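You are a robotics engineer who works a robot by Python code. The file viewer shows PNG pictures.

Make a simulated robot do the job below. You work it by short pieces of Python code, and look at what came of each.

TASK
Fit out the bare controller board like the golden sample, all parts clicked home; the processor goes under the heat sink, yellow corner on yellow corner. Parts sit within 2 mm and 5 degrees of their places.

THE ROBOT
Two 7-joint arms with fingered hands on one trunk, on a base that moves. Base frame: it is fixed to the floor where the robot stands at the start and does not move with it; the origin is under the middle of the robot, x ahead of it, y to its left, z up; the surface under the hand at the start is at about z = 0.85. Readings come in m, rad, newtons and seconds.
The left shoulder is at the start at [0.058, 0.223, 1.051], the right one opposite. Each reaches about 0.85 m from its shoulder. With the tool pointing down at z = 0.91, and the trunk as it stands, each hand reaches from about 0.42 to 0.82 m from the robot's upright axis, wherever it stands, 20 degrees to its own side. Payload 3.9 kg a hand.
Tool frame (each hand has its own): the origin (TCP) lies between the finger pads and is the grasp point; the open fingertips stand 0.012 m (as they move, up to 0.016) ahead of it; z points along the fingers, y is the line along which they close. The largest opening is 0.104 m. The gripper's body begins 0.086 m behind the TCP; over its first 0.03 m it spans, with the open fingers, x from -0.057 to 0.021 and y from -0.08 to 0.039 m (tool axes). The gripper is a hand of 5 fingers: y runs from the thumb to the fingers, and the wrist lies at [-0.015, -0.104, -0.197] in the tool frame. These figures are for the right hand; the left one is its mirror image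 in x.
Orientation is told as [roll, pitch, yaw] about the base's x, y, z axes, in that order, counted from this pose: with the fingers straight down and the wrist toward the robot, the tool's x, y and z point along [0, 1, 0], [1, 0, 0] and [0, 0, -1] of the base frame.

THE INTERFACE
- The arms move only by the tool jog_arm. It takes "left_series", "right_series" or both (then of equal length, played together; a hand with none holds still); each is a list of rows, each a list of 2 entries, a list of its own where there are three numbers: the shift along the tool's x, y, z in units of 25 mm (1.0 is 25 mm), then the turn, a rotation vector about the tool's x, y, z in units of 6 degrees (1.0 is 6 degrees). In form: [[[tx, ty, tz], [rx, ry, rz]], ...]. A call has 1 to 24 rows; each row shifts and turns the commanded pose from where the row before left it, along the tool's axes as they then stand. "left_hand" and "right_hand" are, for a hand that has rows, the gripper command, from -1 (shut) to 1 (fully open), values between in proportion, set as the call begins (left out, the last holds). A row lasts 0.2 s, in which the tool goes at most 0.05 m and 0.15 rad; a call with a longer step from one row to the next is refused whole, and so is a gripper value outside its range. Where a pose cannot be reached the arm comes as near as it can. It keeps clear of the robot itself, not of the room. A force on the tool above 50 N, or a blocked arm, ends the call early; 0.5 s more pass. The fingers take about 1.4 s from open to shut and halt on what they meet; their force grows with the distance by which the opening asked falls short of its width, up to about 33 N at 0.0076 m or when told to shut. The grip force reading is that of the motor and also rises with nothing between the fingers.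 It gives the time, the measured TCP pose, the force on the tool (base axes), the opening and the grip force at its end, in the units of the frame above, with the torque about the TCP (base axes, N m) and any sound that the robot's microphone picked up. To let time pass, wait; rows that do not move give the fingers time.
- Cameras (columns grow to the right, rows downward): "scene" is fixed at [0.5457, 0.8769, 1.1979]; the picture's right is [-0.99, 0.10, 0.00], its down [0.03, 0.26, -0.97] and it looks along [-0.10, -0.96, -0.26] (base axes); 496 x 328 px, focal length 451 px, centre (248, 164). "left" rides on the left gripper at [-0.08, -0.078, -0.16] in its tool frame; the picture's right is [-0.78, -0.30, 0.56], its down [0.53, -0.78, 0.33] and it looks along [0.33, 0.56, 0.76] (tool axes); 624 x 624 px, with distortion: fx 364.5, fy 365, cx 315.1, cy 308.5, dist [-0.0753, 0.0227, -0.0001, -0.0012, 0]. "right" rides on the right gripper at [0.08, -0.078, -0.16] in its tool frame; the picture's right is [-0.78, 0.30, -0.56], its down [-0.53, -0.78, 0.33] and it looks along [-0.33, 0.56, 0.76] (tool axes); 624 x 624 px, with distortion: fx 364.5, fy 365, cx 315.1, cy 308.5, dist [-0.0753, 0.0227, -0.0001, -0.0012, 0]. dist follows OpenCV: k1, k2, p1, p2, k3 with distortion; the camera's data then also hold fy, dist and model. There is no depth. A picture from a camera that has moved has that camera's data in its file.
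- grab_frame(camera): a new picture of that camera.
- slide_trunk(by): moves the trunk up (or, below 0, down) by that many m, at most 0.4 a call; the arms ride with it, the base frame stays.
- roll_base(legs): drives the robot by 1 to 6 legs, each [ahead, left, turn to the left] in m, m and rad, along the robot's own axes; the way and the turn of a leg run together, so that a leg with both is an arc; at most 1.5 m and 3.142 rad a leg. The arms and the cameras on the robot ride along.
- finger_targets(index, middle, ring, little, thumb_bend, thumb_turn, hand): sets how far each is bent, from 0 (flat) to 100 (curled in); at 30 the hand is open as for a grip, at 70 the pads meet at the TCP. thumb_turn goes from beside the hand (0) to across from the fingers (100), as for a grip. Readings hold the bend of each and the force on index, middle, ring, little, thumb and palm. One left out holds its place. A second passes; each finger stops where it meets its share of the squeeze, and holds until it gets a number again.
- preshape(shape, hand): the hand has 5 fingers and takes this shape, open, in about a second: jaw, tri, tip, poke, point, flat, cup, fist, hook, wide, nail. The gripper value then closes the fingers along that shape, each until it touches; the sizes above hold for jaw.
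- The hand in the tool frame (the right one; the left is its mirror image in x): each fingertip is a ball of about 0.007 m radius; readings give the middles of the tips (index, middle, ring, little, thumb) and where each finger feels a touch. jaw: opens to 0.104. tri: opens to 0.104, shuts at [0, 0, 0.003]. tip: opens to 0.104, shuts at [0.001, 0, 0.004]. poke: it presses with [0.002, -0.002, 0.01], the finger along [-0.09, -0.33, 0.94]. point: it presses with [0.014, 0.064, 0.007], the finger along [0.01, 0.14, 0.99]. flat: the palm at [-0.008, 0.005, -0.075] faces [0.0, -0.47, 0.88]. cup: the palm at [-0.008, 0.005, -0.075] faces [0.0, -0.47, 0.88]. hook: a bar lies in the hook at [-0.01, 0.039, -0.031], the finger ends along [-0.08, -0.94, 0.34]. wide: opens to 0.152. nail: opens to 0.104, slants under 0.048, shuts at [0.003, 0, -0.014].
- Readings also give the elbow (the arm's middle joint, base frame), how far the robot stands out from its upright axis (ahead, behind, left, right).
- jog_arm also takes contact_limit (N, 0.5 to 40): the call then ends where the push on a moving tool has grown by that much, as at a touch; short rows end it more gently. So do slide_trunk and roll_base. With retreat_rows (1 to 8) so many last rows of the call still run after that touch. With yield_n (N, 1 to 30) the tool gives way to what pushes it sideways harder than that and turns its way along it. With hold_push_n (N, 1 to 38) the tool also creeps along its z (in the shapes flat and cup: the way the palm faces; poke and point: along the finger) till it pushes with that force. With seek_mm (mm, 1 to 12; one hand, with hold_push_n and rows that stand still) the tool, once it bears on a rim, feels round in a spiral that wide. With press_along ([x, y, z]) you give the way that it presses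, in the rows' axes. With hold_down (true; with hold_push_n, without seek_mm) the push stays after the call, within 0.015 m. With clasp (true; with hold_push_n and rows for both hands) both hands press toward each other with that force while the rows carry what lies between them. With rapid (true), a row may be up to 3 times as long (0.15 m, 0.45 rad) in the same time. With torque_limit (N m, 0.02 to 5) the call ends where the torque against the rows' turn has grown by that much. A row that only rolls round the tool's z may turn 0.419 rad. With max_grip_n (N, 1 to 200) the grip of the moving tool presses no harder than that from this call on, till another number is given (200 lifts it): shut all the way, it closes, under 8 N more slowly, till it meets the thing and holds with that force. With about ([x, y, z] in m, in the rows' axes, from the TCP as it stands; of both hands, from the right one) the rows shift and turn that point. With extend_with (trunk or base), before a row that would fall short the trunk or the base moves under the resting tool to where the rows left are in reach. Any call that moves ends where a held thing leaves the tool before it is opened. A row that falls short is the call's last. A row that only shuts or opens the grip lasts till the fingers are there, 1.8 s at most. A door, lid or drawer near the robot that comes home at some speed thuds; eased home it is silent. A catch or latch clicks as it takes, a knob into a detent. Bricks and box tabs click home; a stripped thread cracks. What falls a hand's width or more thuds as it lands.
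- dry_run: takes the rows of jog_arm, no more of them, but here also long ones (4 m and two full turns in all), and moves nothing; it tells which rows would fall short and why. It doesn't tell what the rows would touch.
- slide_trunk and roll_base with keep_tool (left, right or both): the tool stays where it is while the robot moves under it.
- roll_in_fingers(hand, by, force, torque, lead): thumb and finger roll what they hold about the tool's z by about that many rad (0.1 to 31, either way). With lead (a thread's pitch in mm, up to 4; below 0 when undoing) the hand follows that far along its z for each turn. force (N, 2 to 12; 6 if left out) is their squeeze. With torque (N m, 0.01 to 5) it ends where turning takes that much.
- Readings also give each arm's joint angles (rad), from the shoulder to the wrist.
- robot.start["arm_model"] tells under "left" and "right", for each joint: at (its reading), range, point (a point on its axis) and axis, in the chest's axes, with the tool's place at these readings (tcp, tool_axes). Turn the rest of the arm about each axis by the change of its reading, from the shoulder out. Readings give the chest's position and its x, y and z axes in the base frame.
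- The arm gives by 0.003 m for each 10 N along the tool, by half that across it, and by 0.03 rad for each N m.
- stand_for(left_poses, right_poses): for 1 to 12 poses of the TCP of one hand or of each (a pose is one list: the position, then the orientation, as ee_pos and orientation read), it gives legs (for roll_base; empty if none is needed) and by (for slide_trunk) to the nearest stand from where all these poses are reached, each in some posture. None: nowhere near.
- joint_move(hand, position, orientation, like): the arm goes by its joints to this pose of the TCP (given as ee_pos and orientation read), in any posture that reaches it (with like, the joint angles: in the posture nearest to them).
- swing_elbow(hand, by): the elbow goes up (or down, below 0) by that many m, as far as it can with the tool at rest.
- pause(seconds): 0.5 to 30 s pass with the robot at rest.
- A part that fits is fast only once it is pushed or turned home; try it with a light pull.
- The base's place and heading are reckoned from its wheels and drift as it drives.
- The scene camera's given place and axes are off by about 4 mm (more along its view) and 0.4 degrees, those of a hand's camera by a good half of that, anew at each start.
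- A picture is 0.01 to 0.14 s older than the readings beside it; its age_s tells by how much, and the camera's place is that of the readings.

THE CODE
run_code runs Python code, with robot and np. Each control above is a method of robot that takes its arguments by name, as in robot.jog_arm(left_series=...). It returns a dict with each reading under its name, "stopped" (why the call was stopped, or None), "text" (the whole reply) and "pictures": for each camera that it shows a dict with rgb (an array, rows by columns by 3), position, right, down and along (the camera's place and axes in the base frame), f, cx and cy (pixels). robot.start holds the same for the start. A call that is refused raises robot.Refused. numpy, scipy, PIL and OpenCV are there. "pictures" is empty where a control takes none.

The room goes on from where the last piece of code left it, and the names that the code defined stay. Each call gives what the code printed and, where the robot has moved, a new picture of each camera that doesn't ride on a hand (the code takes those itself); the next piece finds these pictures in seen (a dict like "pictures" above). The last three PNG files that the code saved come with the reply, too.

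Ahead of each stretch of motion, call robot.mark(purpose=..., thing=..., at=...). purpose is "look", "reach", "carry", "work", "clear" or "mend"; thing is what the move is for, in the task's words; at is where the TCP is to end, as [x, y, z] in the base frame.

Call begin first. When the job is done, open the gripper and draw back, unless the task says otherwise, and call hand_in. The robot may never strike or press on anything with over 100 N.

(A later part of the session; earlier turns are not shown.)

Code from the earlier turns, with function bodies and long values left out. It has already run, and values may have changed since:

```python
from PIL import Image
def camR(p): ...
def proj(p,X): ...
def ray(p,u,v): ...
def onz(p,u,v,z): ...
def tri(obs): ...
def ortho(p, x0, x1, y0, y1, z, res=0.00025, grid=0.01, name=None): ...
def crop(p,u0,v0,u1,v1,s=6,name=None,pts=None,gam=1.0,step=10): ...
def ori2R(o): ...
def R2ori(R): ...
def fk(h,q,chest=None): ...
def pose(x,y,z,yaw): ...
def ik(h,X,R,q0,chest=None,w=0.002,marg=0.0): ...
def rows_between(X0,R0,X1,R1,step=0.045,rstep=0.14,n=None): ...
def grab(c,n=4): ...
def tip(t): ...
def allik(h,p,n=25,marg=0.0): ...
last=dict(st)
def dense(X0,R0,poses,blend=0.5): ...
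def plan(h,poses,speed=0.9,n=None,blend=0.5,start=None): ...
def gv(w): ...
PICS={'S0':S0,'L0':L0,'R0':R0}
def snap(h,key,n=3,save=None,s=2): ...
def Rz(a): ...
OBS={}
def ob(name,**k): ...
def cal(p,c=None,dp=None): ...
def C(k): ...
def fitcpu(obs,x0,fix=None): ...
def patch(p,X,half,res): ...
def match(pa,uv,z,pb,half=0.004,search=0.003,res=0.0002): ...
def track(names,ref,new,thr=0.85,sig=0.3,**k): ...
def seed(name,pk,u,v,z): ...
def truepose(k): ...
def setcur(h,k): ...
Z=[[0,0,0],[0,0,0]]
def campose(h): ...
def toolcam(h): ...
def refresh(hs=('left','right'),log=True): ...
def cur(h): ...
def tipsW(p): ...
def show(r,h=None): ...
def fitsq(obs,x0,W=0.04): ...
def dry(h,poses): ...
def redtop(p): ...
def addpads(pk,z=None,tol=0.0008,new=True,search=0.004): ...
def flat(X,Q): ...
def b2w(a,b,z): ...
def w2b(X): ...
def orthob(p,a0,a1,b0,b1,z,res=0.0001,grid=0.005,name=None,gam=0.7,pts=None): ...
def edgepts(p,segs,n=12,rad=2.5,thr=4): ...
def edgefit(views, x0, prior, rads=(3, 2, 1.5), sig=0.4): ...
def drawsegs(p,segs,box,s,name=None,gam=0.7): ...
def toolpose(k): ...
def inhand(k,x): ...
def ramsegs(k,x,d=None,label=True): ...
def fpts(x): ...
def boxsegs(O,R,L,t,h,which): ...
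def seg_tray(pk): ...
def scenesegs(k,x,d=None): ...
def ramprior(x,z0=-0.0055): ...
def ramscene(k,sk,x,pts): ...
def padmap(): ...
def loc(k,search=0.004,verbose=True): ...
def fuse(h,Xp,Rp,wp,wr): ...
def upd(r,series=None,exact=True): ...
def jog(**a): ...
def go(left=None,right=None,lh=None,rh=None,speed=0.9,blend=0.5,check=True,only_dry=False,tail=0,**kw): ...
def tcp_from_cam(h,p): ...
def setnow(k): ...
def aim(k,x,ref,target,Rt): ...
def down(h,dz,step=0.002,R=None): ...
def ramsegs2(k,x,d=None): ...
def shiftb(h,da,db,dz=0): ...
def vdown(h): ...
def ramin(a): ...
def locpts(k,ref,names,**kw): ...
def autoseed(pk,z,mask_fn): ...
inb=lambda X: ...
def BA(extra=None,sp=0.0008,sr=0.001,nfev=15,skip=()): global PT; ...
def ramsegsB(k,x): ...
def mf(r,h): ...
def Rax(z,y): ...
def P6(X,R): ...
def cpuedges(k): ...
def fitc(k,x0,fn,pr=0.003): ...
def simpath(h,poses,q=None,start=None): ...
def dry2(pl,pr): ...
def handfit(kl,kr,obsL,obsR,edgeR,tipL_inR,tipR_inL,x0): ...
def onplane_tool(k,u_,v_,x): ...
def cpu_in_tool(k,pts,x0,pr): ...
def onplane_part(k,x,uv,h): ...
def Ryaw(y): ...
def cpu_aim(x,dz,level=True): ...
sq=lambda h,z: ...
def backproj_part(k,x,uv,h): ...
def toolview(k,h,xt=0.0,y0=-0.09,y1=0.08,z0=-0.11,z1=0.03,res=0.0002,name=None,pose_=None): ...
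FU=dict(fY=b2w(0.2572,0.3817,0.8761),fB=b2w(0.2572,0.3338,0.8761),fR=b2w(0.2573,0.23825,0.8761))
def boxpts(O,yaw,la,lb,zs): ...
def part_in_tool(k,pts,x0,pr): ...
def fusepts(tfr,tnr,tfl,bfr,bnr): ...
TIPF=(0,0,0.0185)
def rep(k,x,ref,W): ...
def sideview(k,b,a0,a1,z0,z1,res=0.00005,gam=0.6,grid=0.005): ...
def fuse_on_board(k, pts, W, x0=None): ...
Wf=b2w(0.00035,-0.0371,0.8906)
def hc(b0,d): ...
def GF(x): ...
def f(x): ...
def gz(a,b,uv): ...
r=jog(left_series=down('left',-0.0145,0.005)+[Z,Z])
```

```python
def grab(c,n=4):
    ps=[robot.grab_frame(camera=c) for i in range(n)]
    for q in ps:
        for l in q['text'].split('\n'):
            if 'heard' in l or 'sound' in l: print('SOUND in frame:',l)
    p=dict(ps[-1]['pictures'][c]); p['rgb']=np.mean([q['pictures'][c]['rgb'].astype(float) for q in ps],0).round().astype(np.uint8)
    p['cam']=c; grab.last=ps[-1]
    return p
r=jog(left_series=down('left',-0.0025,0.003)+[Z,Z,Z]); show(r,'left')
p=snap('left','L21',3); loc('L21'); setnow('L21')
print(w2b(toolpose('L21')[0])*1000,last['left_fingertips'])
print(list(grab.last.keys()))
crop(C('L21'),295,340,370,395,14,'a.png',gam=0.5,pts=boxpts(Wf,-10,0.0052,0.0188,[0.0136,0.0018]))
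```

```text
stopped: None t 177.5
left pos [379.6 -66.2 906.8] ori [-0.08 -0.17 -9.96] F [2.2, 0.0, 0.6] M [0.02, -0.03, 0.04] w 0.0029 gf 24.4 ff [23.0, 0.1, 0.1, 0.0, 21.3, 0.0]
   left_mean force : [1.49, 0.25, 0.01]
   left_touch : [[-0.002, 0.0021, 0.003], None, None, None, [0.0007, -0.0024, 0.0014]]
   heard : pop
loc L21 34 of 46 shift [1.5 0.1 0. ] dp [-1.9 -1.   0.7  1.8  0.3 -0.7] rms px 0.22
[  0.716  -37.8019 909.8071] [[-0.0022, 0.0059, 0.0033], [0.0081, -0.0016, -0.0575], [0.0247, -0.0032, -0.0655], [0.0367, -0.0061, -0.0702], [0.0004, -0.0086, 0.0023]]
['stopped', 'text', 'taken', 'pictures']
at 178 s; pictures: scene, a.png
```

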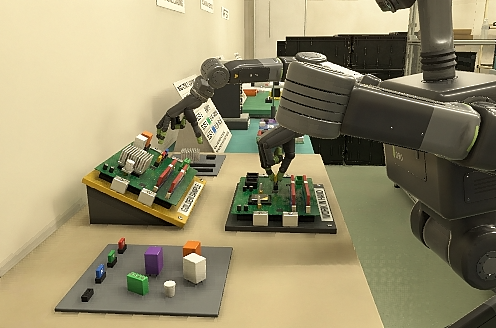

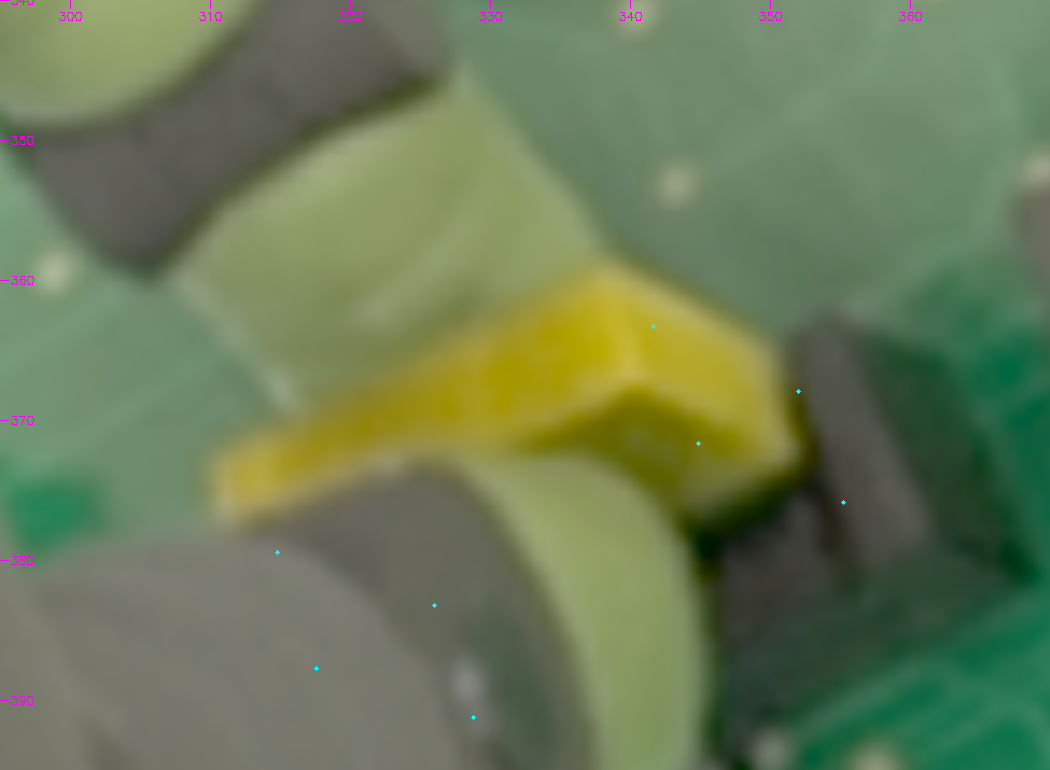

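```python
robot.mark(purpose='mend',thing='yellow fuse',at=[0.380,-0.065,0.910])
r=jog(left_series=[shiftb('left',0.0,0.0008,0.003)]); show(r,'left')
p=snap('left','L22',5); loc('L22'); setnow('L22')
print(w2b(toolpose('L22')[0])*1000,last['left_fingertips'])
crop(C('L22'),300,345,370,395,15,'a.png',gam=0.5,pts=boxpts(Wf,-10,0.0108,0.0236,[0]),step=5)
```

```text
stopped: None t 179.1
left pos [380.9 -63.4 909.8] ori [-0.22 -0.14 -9.99] F [-0.9, 0.4, 0.1] M [-0.03, -0.02, -0.01] w 0.0028 gf 23.9 ff [21.4, 0.1, 0.0, 0.1, 21.3, 0.0]
   left_touch : [[0.0, 0.0019, 0.0031], None, None, None, [0.0013, -0.003, 0.0012]]
loc L22 36 of 46 shift [ 1.6  1.  -0. ] dp [-2.  -1.9  0.8  1.5  0.4 -0.5] rms px 0.23
[  0.2629 -35.3455 910.7403] [[-0.0025, 0.0052, 0.0025], [0.0078, -0.0024, -0.0572], [0.0247, -0.0032, -0.0655], [0.0367, -0.0061, -0.0702], [0.0032, -0.0071, 0.0021]]
at 179 s; pictures: scene, a.png
```

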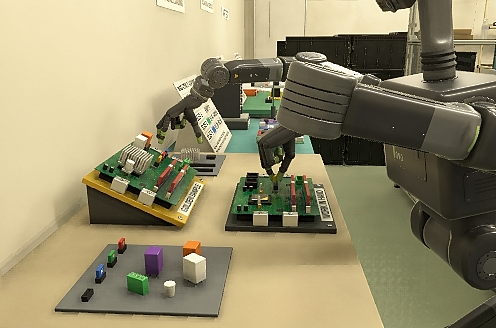

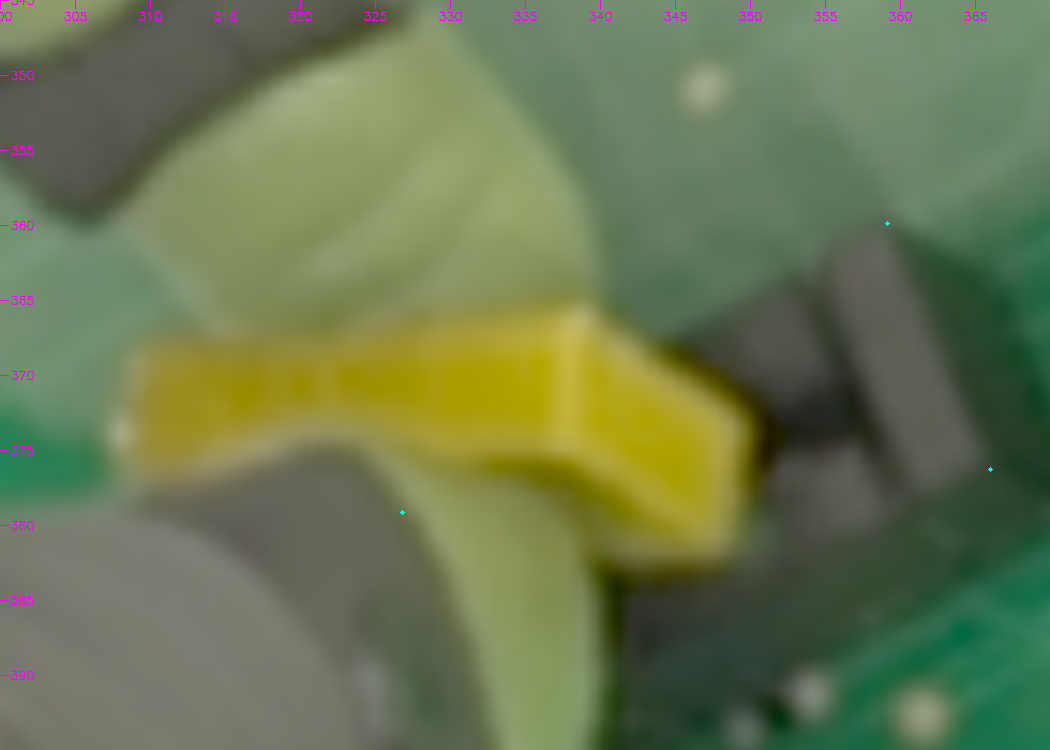

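```python
r=jog(left_series=[Z,Z],max_grip_n=9); show(r,'left')
p=snap('left','L23',4); print(last['left_fingertips'])
crop(PICS['L23'],300,345,370,395,15,'a.png',gam=0.5,step=5)
```

```text
stopped: None t 182.2
left pos [379.5 -64.6 910.5] ori [ -0.12  -0.09 -10.02] F [-0.2, -0.3, 0.0] M [-0.02, -0.02, 0.01] w 0.0028 gf 10.3 ff [10.0, 0.1, 0.0, 0.0, 10.1, 0.0]
   left_mean force : [-0.12, 0.04, 0.2]
   left_touch : [[-0.006, 0.0017, 0.0042], None, None, None, [-0.0033, -0.0028, 0.0029]]
[[-0.0063, 0.006, 0.0041], [0.0078, -0.0024, -0.0572], [0.0247, -0.0032, -0.0655], [0.0367, -0.0061, -0.0702], [-0.0032, -0.0078, 0.0027]]
at 182 s; pictures: scene, a.png
```

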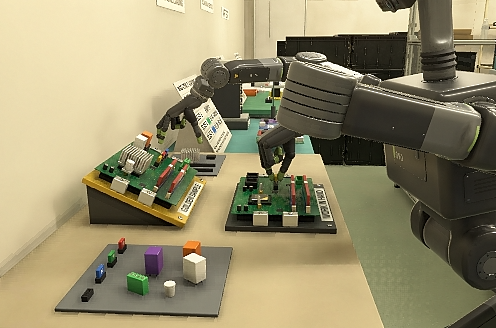

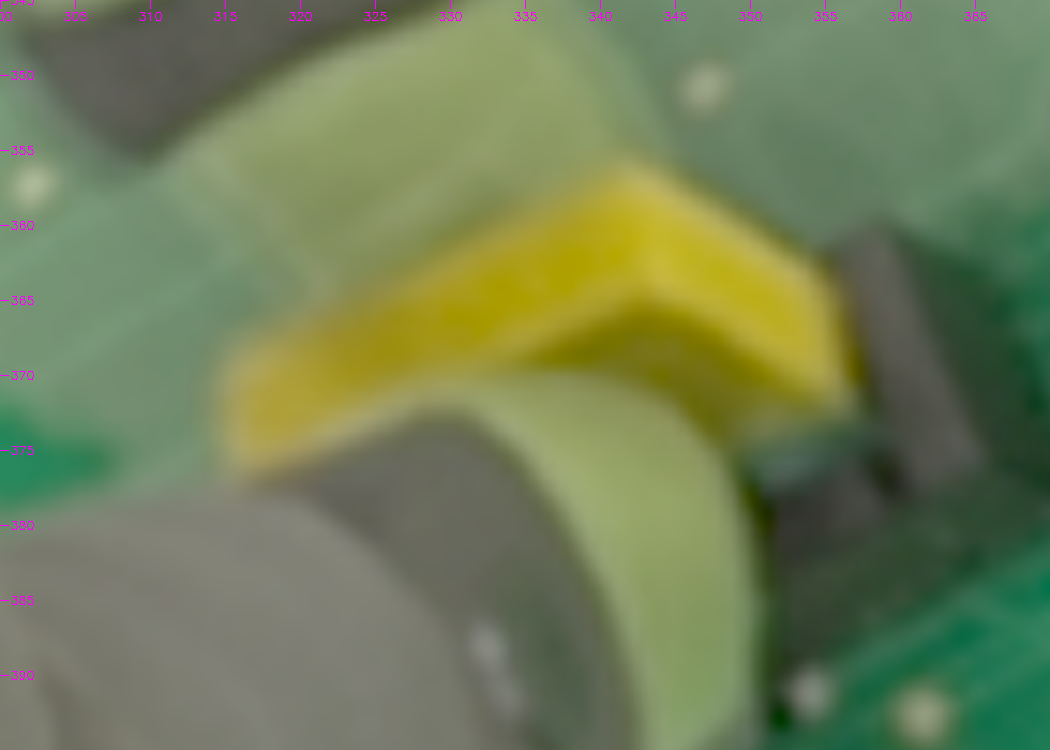

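```python
p=snap('left','L24',5)
crop(PICS['L24'],300,345,370,395,15,'a.png',gam=0.5,step=5)
loc('L24'); setnow('L24')
```

```text
loc L24 37 of 48 shift [1.7 1.1 0. ] dp [-2.1 -1.9  0.8  1.6  0.3 -0.4] rms px 0.22
at 185 s; pictures: a.png
```

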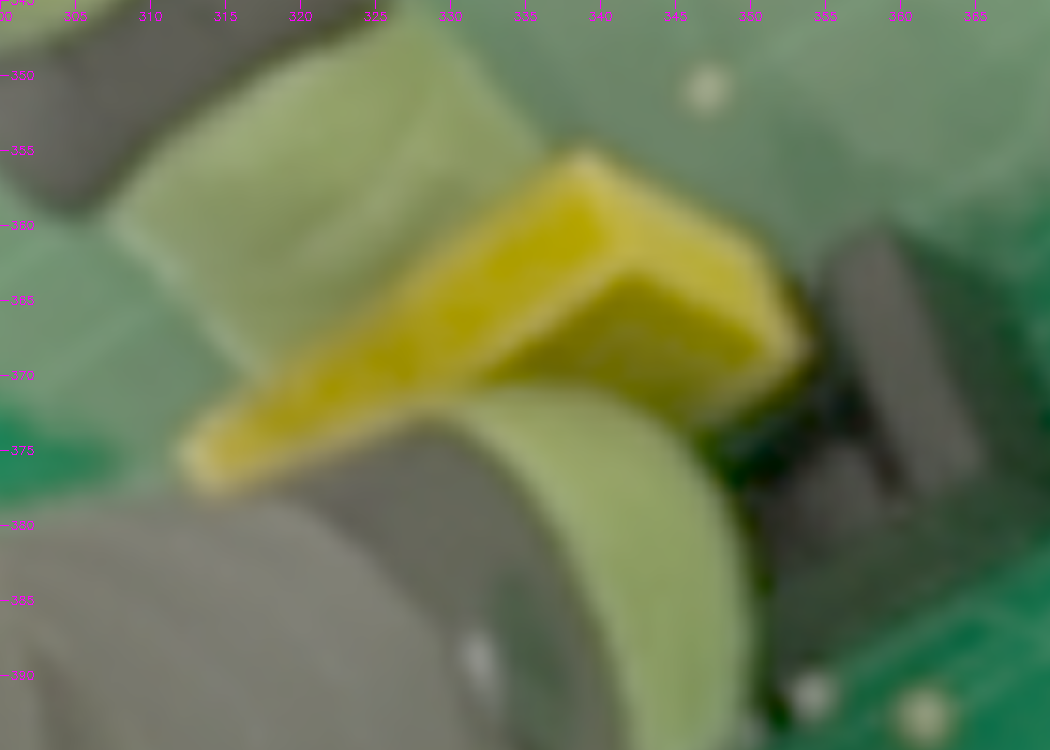

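```python
r=upd(robot.pause(seconds=0.5)); show(r,'left'); print(last['left_fingertips'])
p=snap('left','L25',5)
crop(PICS['L25'],300,345,370,395,15,'a.png',gam=0.5,step=5)
loc('L25'); setnow('L25')
```

```text
stopped: None t 187.1
left pos [379.5 -64.6 910.6] ori [ -0.11  -0.1  -10.  ] F [0.4, -0.8, 0.7] M [0.01, -0.03, 0.02] w 0.0025 gf 9.3 ff [8.5, 0.0, 0.1, 0.0, 7.7, 0.0]
   left_mean force : [0.83, -0.14, 0.57]
   left_touch : [[-0.0009, 0.0017, 0.0037], None, None, None, [0.0003, -0.0034, 0.0036]]
[[-0.0009, 0.0061, 0.0041], [0.0078, -0.0024, -0.0572], [0.0247, -0.0032, -0.0655], [0.0367, -0.0061, -0.0702], [-0.0004, -0.0086, 0.0029]]
loc L25 37 of 46 shift [1.7 1.  0. ] dp [-2.1 -1.9  0.7  2.1  0.2 -0.5] rms px 0.19
at 187 s; pictures: scene, a.png
```

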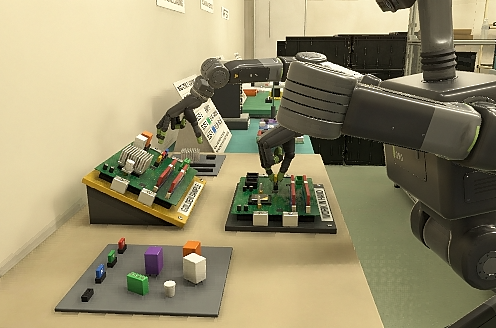

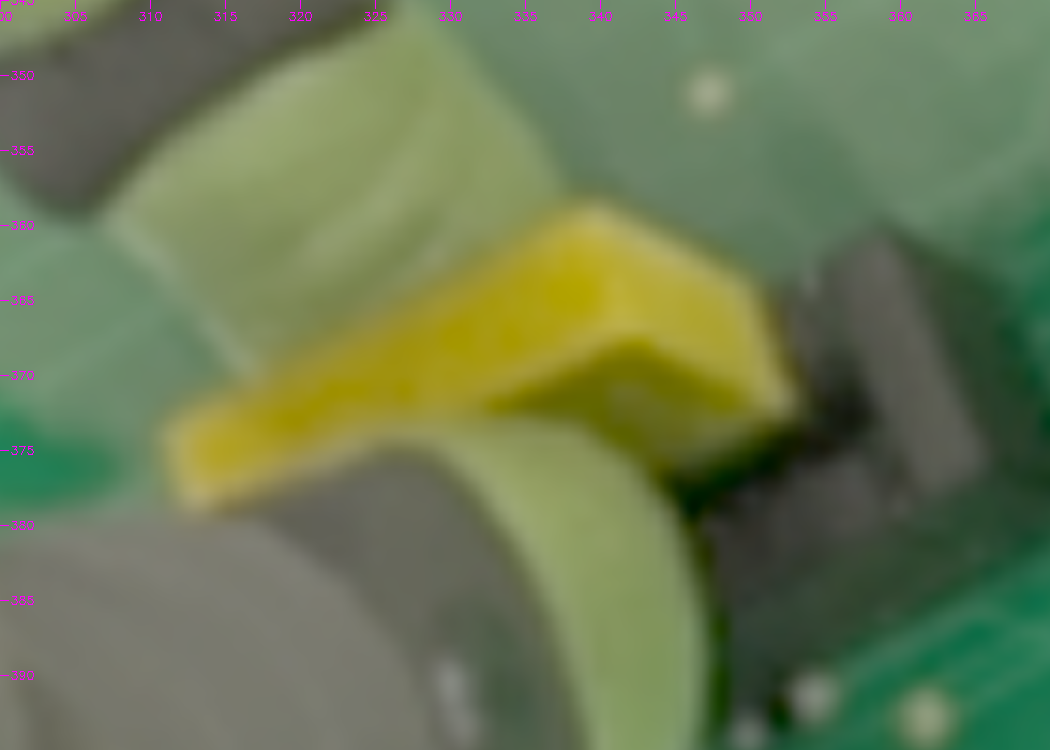

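```python
xf=part_in_tool('L25',fusepts((339.3,358.2),(341.8,367.3),(310.6,373.0),(350.3,364.0),(353.2,372.5)),np.array([-0.001,-0.0003,0,0,0,0]),np.array([.002,.0006,.002,.07,.07,.1]))
d=rep('L25',xf,TIPF,Wf)
p=snap('left','L26',4)
O,R=inhand('L25',xf)
crop(C('L25')|{'rgb':p['rgb']},300,345,370,395,15,'a.png',gam=0.5,step=5,pts=[O+R@np.array(q) for q,_ in fusepts(*[0]*5)]+[O+R@np.array([-0.00725,0,0.0185])])
snap('scene','S24',12)
Image.fromarray(np.hstack([sideview(k,-0.028,-0.015,0.015,0.875,0.925,res=0.00007) for k in('S24',)])).save('b.png')
```

```text
L25 [-2.  -0.2 -2. ] [2.1 0.2 4.2] sd [0.4 0.4 0.9] [1.1 1.  0.8] res [-0.   0.5  0.1 -0.3  0.7  0.1  0.  -0.  -0.8 -0.1 -0.5  0.1 -1.   0.5  0.   0.7]
tip rel. target (a,b,z) [-0.82 -0.24  3.84] ori [  0.1   2.  -14.2]
at 190 s; pictures: a.png, b.png
```

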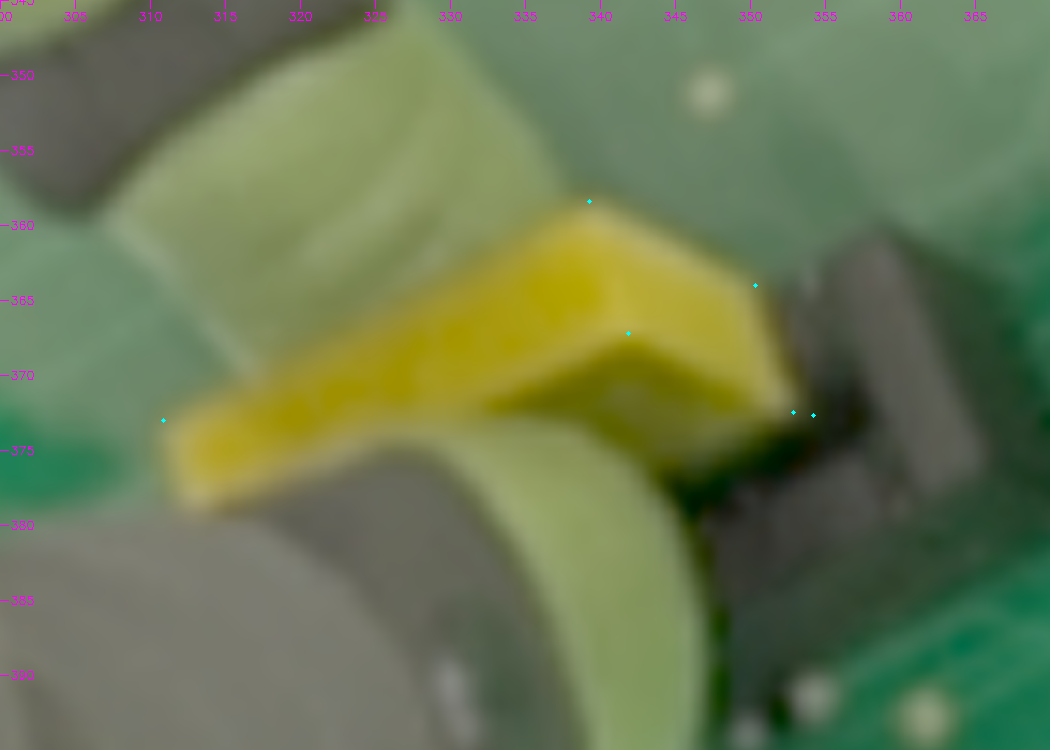

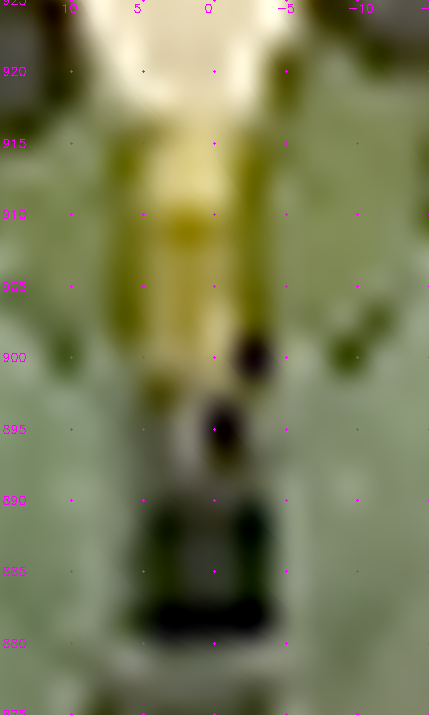

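```python
xf[:3]+=np.array([0.0006,0.0006,0.0012])
P=aim(None,xf,TIPF,Wf+np.array([0,0,0.0015]),Ryaw(-10))
robot.mark(purpose='mend',thing='yellow fuse',at=np.round(P[:3],4).tolist())
r=go(left=[P],speed=0.4,check=False)
p=snap('left','L27',3); loc('L27'); setnow('L27')
d=rep('L27',xf,TIPF,Wf)
O,R=inhand('L27',xf)
crop(C('L27'),300,345,370,395,15,'a.png',gam=0.5,step=5,pts=[O+R@np.array(q) for q,_ in fusepts(*[0]*5)]+boxpts(Wf,-10,0.0108,0.0236,[0]))
```

```text
stopped: None t 191.4
left pos [379.  -64.7 909.5] ori [-0.21 -2.01 -5.74] F [0.1, 0.0, 1.2] M [-0.01, -0.01, 0.02] w 0.0025 gf 9.2 ff [8.0, 0.0, 0.1, 0.0, 8.2, 0.0]
   left_touch : [[-0.0005, 0.0027, 0.004], None, None, None, [-0.0007, -0.003, 0.0034]]
loc L27 32 of 44 shift [-0.4  0.9  0. ] dp [-0.2 -1.7  1.2  1.   0.1 -0.6] rms px 0.19
tip rel. target (a,b,z) [0.35 0.13 1.1 ] ori [ 0.3  0.2 -9.8]
at 192 s; pictures: scene, a.png
```

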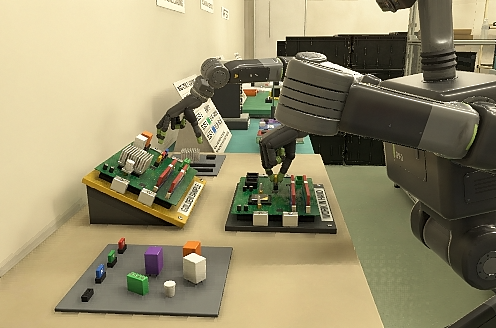

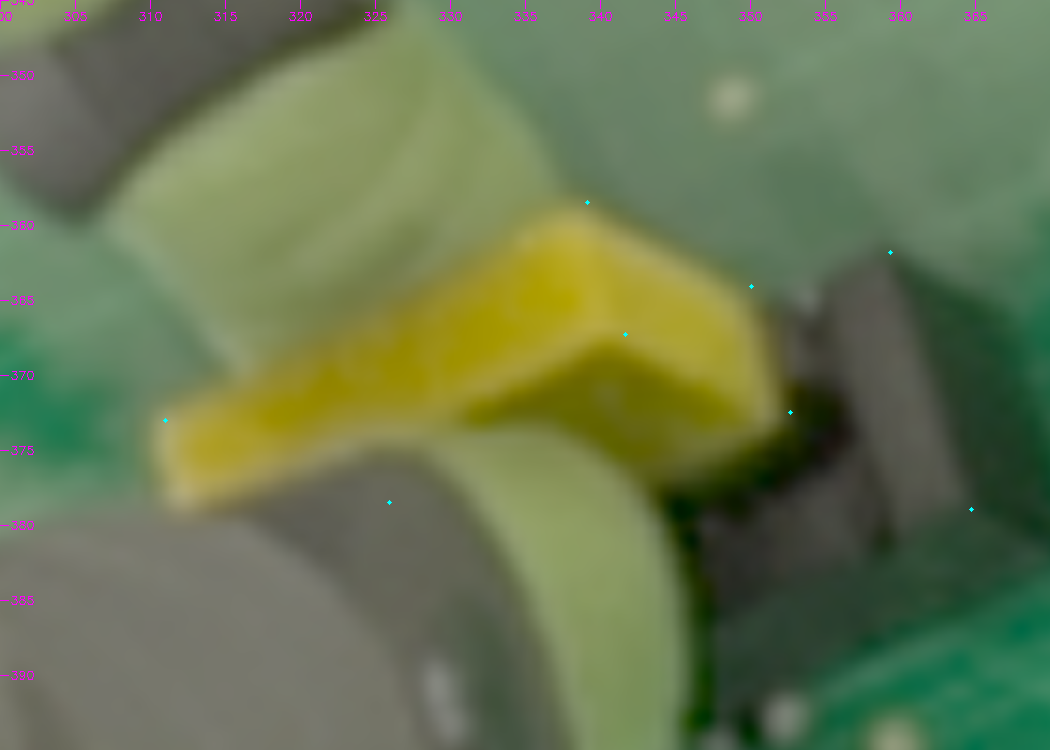

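```python
robot.mark(purpose='work',thing='yellow fuse',at=[0.379,-0.065,0.902])
r=jog(left_series=[shiftb('left',-0.0002,-0.0005,-0.0005)]+down('left',0.008,0.002),contact_limit=4); show(r,'left')
r=jog(left_series=[Z]*8,max_grip_n=12,hold_push_n=11,press_along=vdown('left')); show(r,'left')
p=snap('left','L28',3)
crop(PICS['L28'],295,340,370,395,14,'a.png',gam=0.5,step=5)
```

```text
stopped: stopped in row 5 (left hand): the force on the tool changed by as much as was asked; the commanded pose now lies on the row's line, as far along as the tool got t 193.1
left pos [379.5 -64.5 907. ] ori [-0.09 -1.97 -5.63] F [0.7, -0.7, 1.9] M [-0.02, -0.01, 0.0] w 0.0026 gf 8.8 ff [8.7, 0.1, 0.0, 0.0, 8.1, 0.0]
   left_touch : [[-0.001, 0.0018, 0.0036], None, None, None, [0.0004, -0.0026, 0.0038]]
   stopped in row 5 (left hand) : the force on the tool changed by as much as was asked; the commanded pose now lies on the row's line, as far along as the tool got
stopped: None t 194.9
left pos [378.9 -63.6 903. ] ori [-0.16 -2.11 -5.54] F [-0.2, 2.0, 10.0] M [0.0, 0.0, 0.03] w 0.0036 gf 11.5 ff [11.7, 0.0, 0.1, 0.1, 12.9, 0.0]
   left_mean force : [0.78, 1.02, 7.74]
   left_touch : [[-0.0033, 0.0028, 0.0032], None, None, None, [-0.0012, -0.0016, 0.0017]]
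at 195 s; pictures: scene, a.png
```

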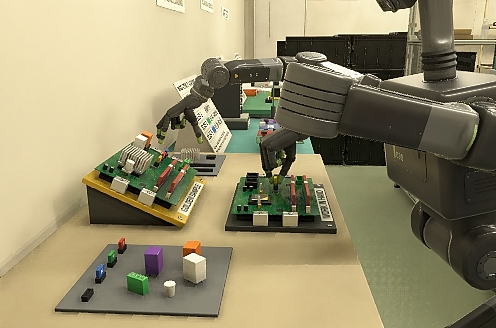

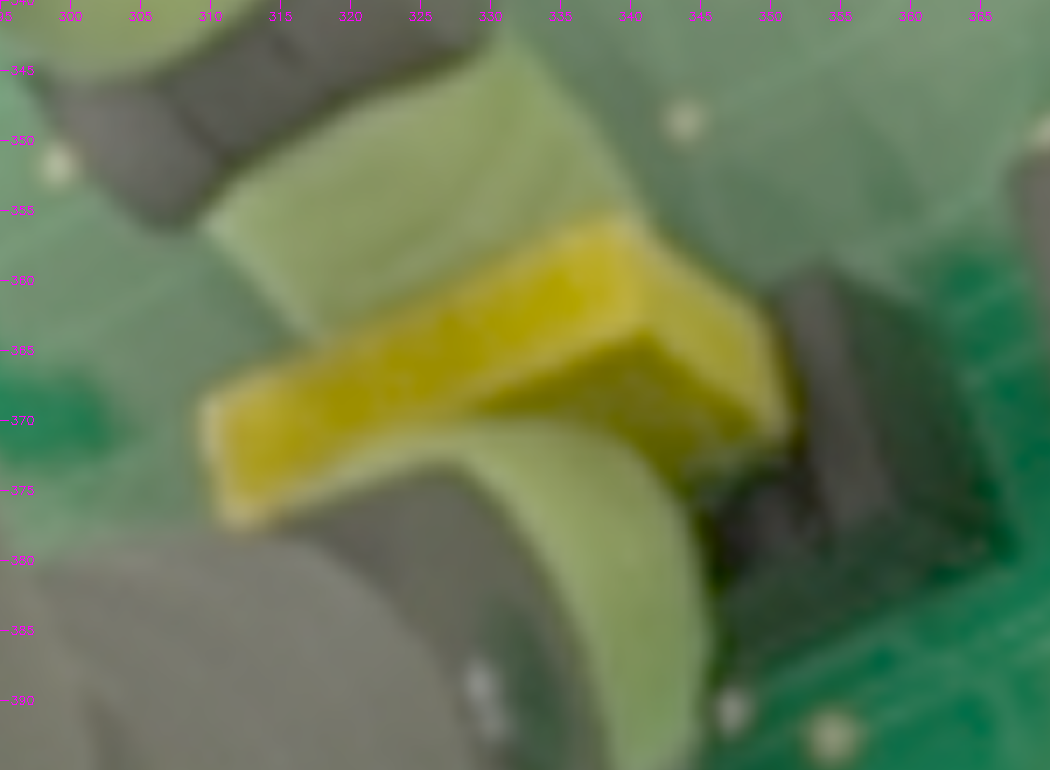

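```python
p=snap('left','L29',3)
loc('L28'); loc('L29'); setnow('L29')
fuse_on_board('L28',fusepts((339.6,355.0),(341.0,363.7),(309.2,368.5),(349.6,362.5),(351.7,371.2)),Wf)
print(w2b(toolpose('L29')[0])*1000)
crop(C('L29'),295,340,370,395,14,'a.png',gam=0.5,step=5,pts=boxpts(Wf,-10,0.0052,0.0188,[0.0136,0.0018]))
snap('scene','S25',12)
Image.fromarray(np.hstack([sideview(k,-0.028,-0.015,0.015,0.875,0.925,res=0.00007) for k in('S23','S25',)])).save('b.png')
```

```text
loc L28 35 of 47 shift [-0.7  0.3  0. ] dp [ 0.2 -1.3  1.   1.4 -0.1  0.1] rms px 0.2
loc L29 22 of 39 shift [0.4 0.8 0. ] dp [-1.  -1.5  1.5  0.5  0.1 -0.1] rms px 0.23
L28 da,db,depth [ 0.  -0.2  2.3] rot [3.7 3.5 1. ] res [-1.1  0.3  0.5  0.1  1.1  0.3 -0.4  0.2 -0.4 -0.7  0.1 -0.6  1.6  2.   0.9]
[ -0.4896 -35.491  903.1141]
at 199 s; pictures: a.png, b.png
```

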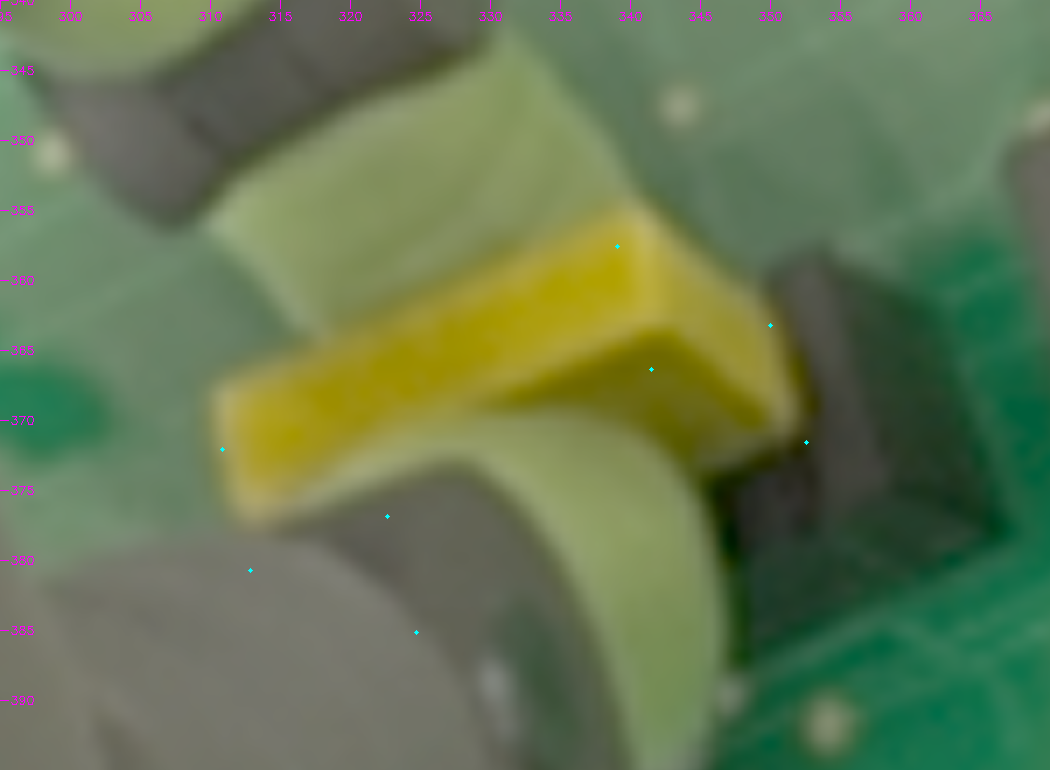

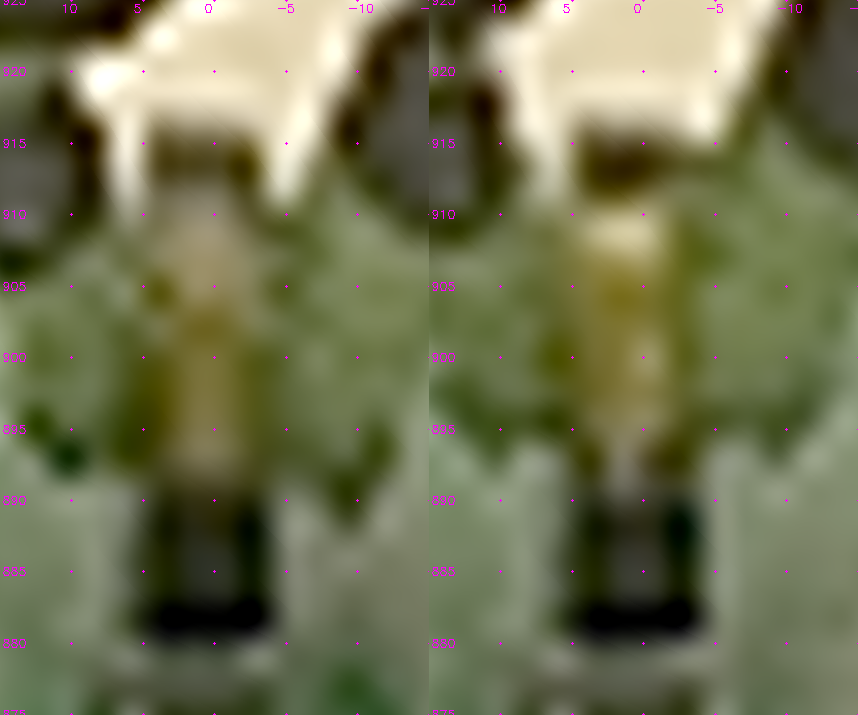

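```python
r=jog(left_series=[shiftb('left',-0.0008,0.001,0)]+[Z]*11,max_grip_n=15,hold_push_n=14.5,press_along=vdown('left')); show(r,'left')
p=snap('left','L30',3); loc('L30'); setnow('L30')
print(w2b(toolpose('L30')[0])*1000)
crop(C('L30'),295,340,370,395,14,'a.png',gam=0.5,step=5,pts=boxpts(Wf,-10,0.0052,0.0188,[0.0136,0.0018]))
```

```text
stopped: None t 203.2
left pos [379.  -62.7 900. ] ori [-0.37 -2.36 -5.51] F [1.4, 0.2, 14.8] M [-0.04, -0.04, -0.01] w 0.0028 gf 14.8 ff [21.3, 0.1, 0.0, 0.1, 14.4, 0.1]
   left_mean force : [1.62, -1.25, 13.88]
   left_touch : [[-0.0028, 0.003, 0.0052], None, None, None, [-0.0024, -0.0035, 0.0034]]
   heard : snap
loc L30 26 of 42 shift [0.2 1.9 0. ] dp [-0.7 -2.7  0.8  1.5  0.2 -0.7] rms px 0.17
[ -0.5047 -35.7591 900.6905]
at 204 s; pictures: scene, a.png
```

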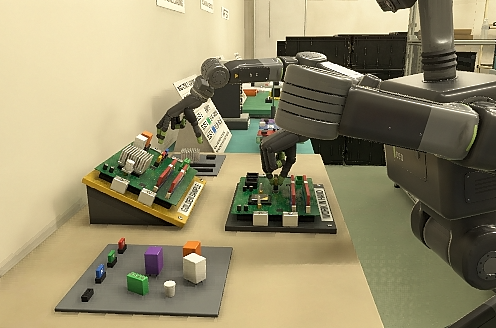

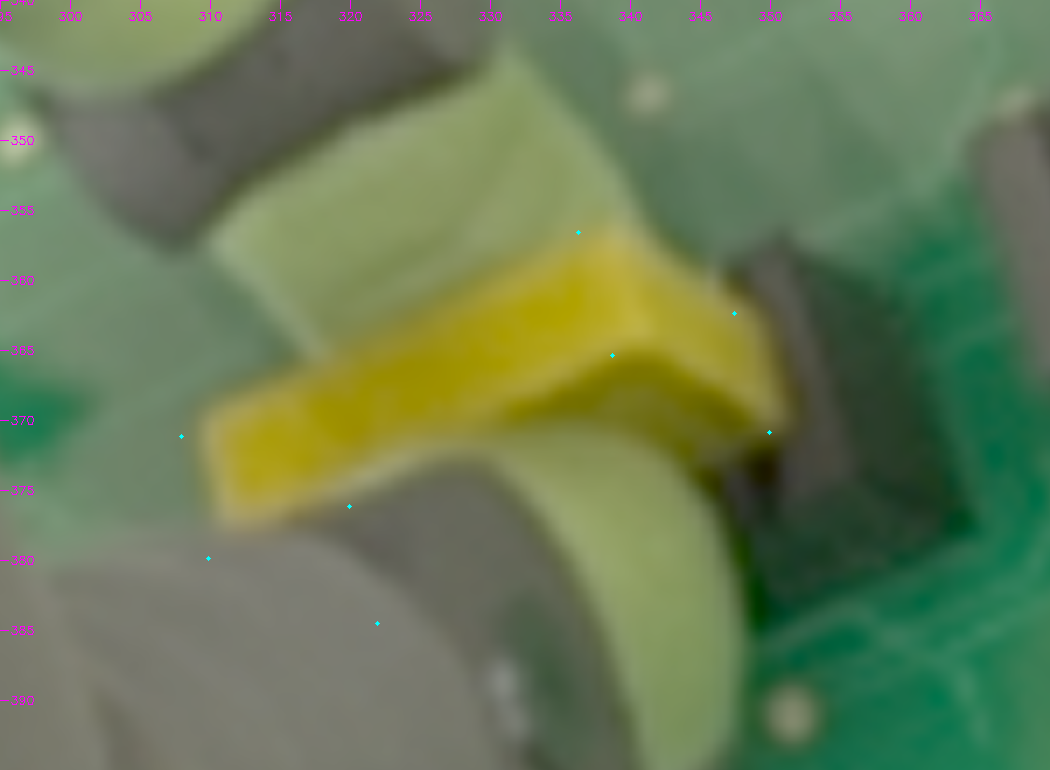

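```python
r=jog(left_series=down('left',-0.0095,0.005)+[Z,Z]); show(r,'left')
if 'heard' not in r:
    robot.mark(purpose='reach',thing='red fuse',at=np.round(FU['fR']+np.array([0,0,0.018]),4).tolist())
    X,R=cur('left'); F_=FU['fR']
    path=[pose(X[0],X[1],0.925,-6),pose(X[0]+0.02,X[1]+0.03,0.945,-7),pose(0.50,0.135,0.95,-10),pose(F_[0]-0.03,F_[1]+0.005,0.93,-10),pose(F_[0],F_[1],0.894,-10)]
    rows=[Z]+plan('left',path,0.95)
    print(len(rows),robot.dry_run(left_series=rows)['text'][:80])
    r=jog(left_series=rows,left_hand=gv(0.017)); show(r,'left')
    p=snap('left','L31',5,save='b.png')
```

```text
stopped: None t 206.4
left pos [378.5 -64.  900.9] ori [-0.49 -1.79 -6.  ] F [3.9, -4.0, -3.6] M [-0.03, -0.07, -0.05] w 0.0019 gf 15.2 ff [15.9, 0.0, 0.0, 0.1, 11.2, 0.0]
   left_mean force : [2.99, -5.25, -2.93]
   left_touch : [[-0.0007, 0.0032, 0.004], None, None, None, [-0.0023, -0.0031, 0.0015]]
12 every row is in reach
left fingertips at the last pose, as now bent (base frame)
stopped: None t 211.6
left pos [677.2 163.6 899.4] ori [ 0.2   0.12 -9.7 ] F [-0.6, 0.4, -0.3] M [0.0, -0.01, 0.01] w 0.018 gf 0.0 ff [0.0, 0.1, 0.0, 0.0, 0.1, 0.0]
at 212 s; pictures: scene, b.png
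```

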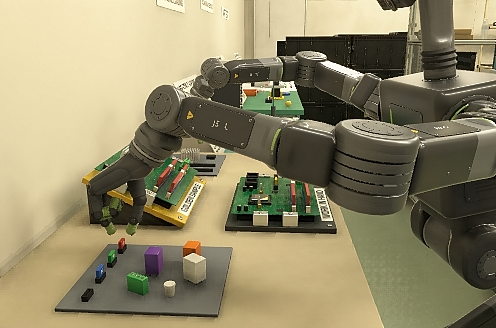

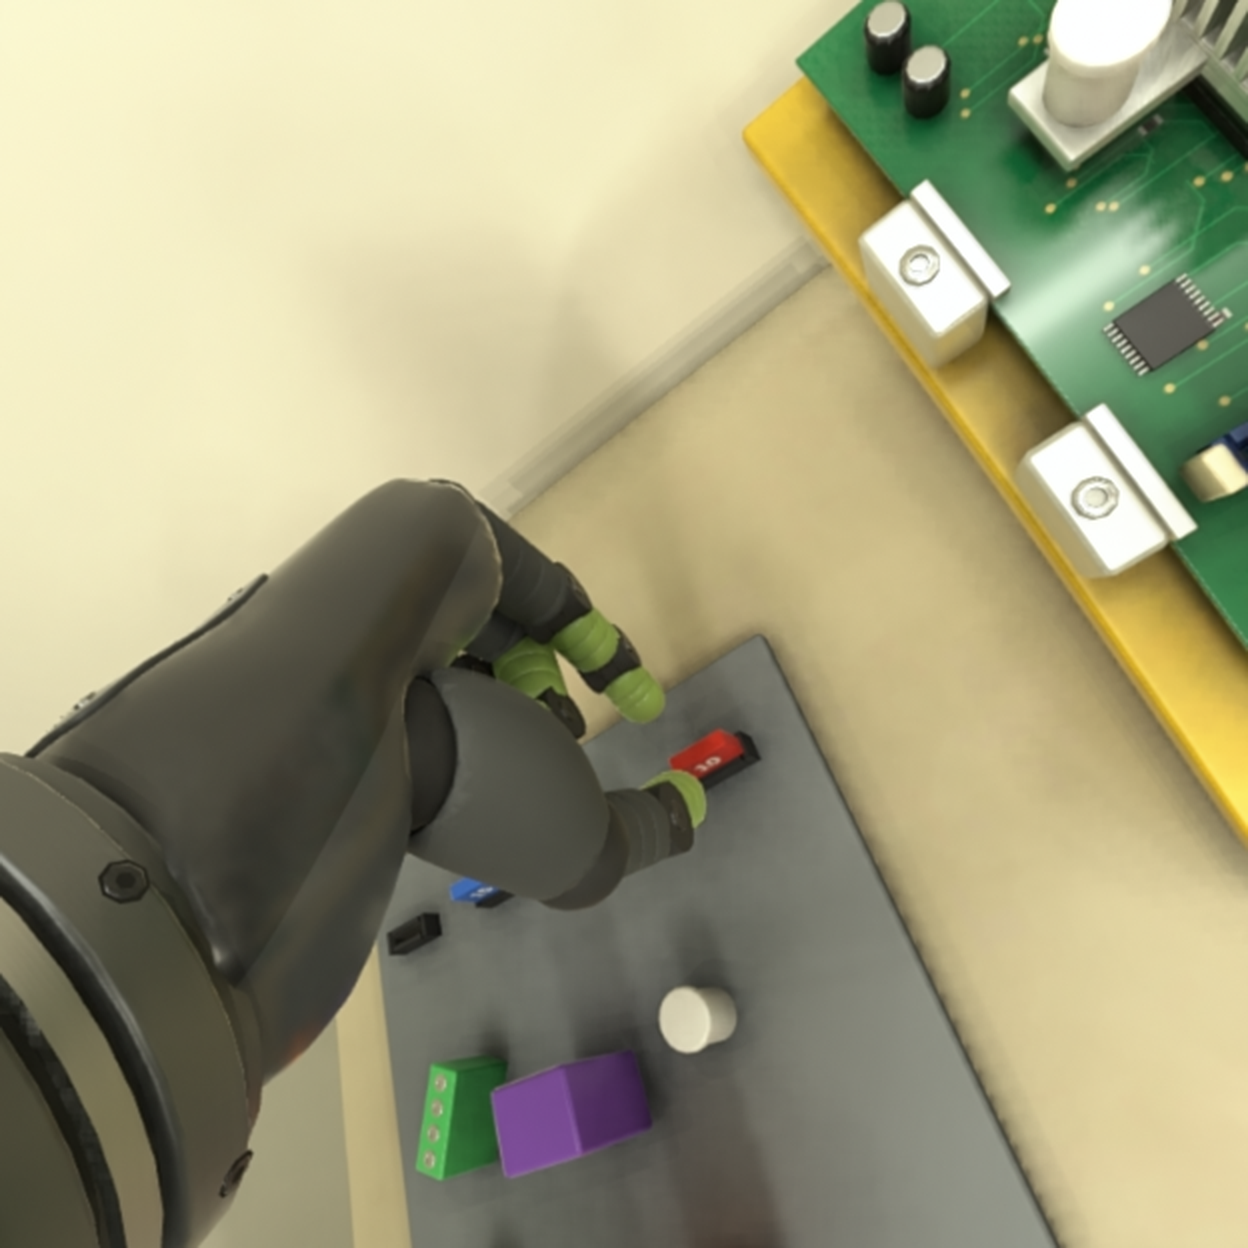

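```python
LT2=['lt_fr','f_red','f_grn','f_blu','t_s0','t_s1','t_s2','t_s3','cap1','cap2']
ob('lt_fr',L31=(381.3,316.8,0.8))
locpts('L31','L7',['t_s0','t_s1','t_s2','t_s3','cap1','lt_fr']); setnow('L31')
print({n:np.round(proj(C('L31'),PT[n]).ravel()-OBS[n]['L31'][:2],1) for n in LT2 if 'L31' in OBS[n]})
crop(C('L31'),320,345,390,405,14,'a.png',gam=0.8,pts=boxpts(FU['fR'],-10,0.0052,0.0188,[0,-0.012]),step=5)
X,R=toolpose('L31'); print(R.T@(FU['fR']-X)*1000, np.rad2deg(R2ori(R)), last['left_fingertips'])
```

```text
loc L31 6 dp [-1.3  0.2  0.1  0.3  0.4  0.3] rms px 0.98
{'lt_fr': array([0.2, 0.2]), 't_s0': array([ 0.2, -0. ]), 't_s1': array([ 0.5, -0.2]), 't_s2': array([-0.2,  0.2]), 't_s3': array([-0.7,  0.8]), 'cap1': array([-0.1, -3.1])}
[-2.902   1.8581 22.4426] [ 0.2246 -0.0749 -9.7674] [[-0.0002, 0.0156, 0.0036], [0.0087, -0.0035, -0.0465], [0.0255, -0.0067, -0.0548], [0.0367, -0.0078, -0.0624], [-0.0006, -0.016, 0.0035]]
at 212 s; pictures: a.png
```

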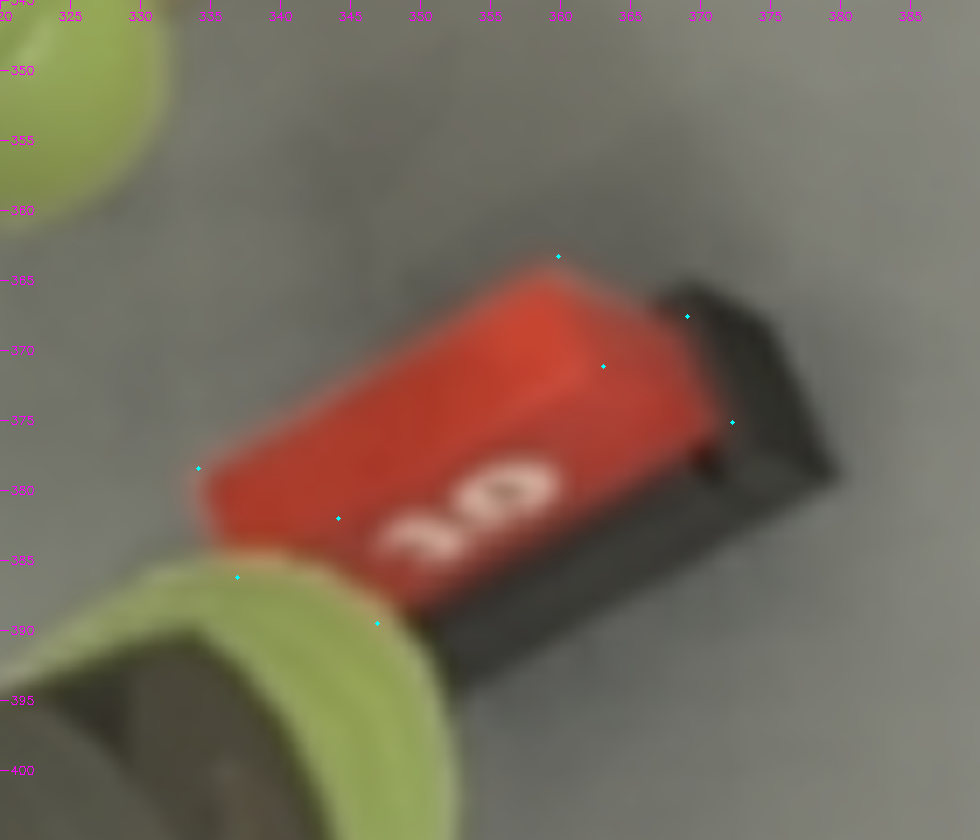

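```python
X,R=cur('left')
T=X+R@np.array([-0.0023,0.0006,0.0224])
robot.mark(purpose='reach',thing='red fuse',at=np.round(T,4).tolist())
r=jog(left_series=plan('left',[pose(*T,-10)],0.25),contact_limit=5); show(r,'left')
if not r['stopped']:
    r=jog(left_series=[Z],left_hand=-1,max_grip_n=10); show(r,'left'); print(r['left_fingertips'])
p=snap('left','L32',4)
crop(PICS['L32'],295,340,370,395,14,'a.png',gam=0.8,step=5)
```

```text
stopped: None t 213.4
left pos [678.8 160.8 875.7] ori [ -0.08  -0.03 -10.05] F [-0.2, -1.1, 0.1] M [0.02, -0.04, -0.02] w 0.018 gf 0.1 ff [0.0, 0.0, 0.1, 0.0, 0.0, 0.0]
stopped: None t 215.1
left pos [679.  160.7 875.4] ori [ -0.11  -0.05 -10.08] F [1.3, -0.4, 0.0] M [0.0, 0.0, -0.03] w 0.0016 gf 9.7 ff [10.2, 0.0, 0.0, 0.0, 8.1, 0.1]
   left_mean force : [0.84, 0.01, 0.22]
   left_touch : [[-0.0016, 0.0016, 0.0045], None, None, None, [0.0001, -0.0028, 0.0026]]
[[-0.0011, 0.0061, 0.0029], [0.0091, -0.0027, -0.0532], [0.0257, -0.0073, -0.0597], [0.0343, -0.0078, -0.0667], [0.0, -0.0089, 0.0018]]
at 215 s; pictures: scene, a.png
```

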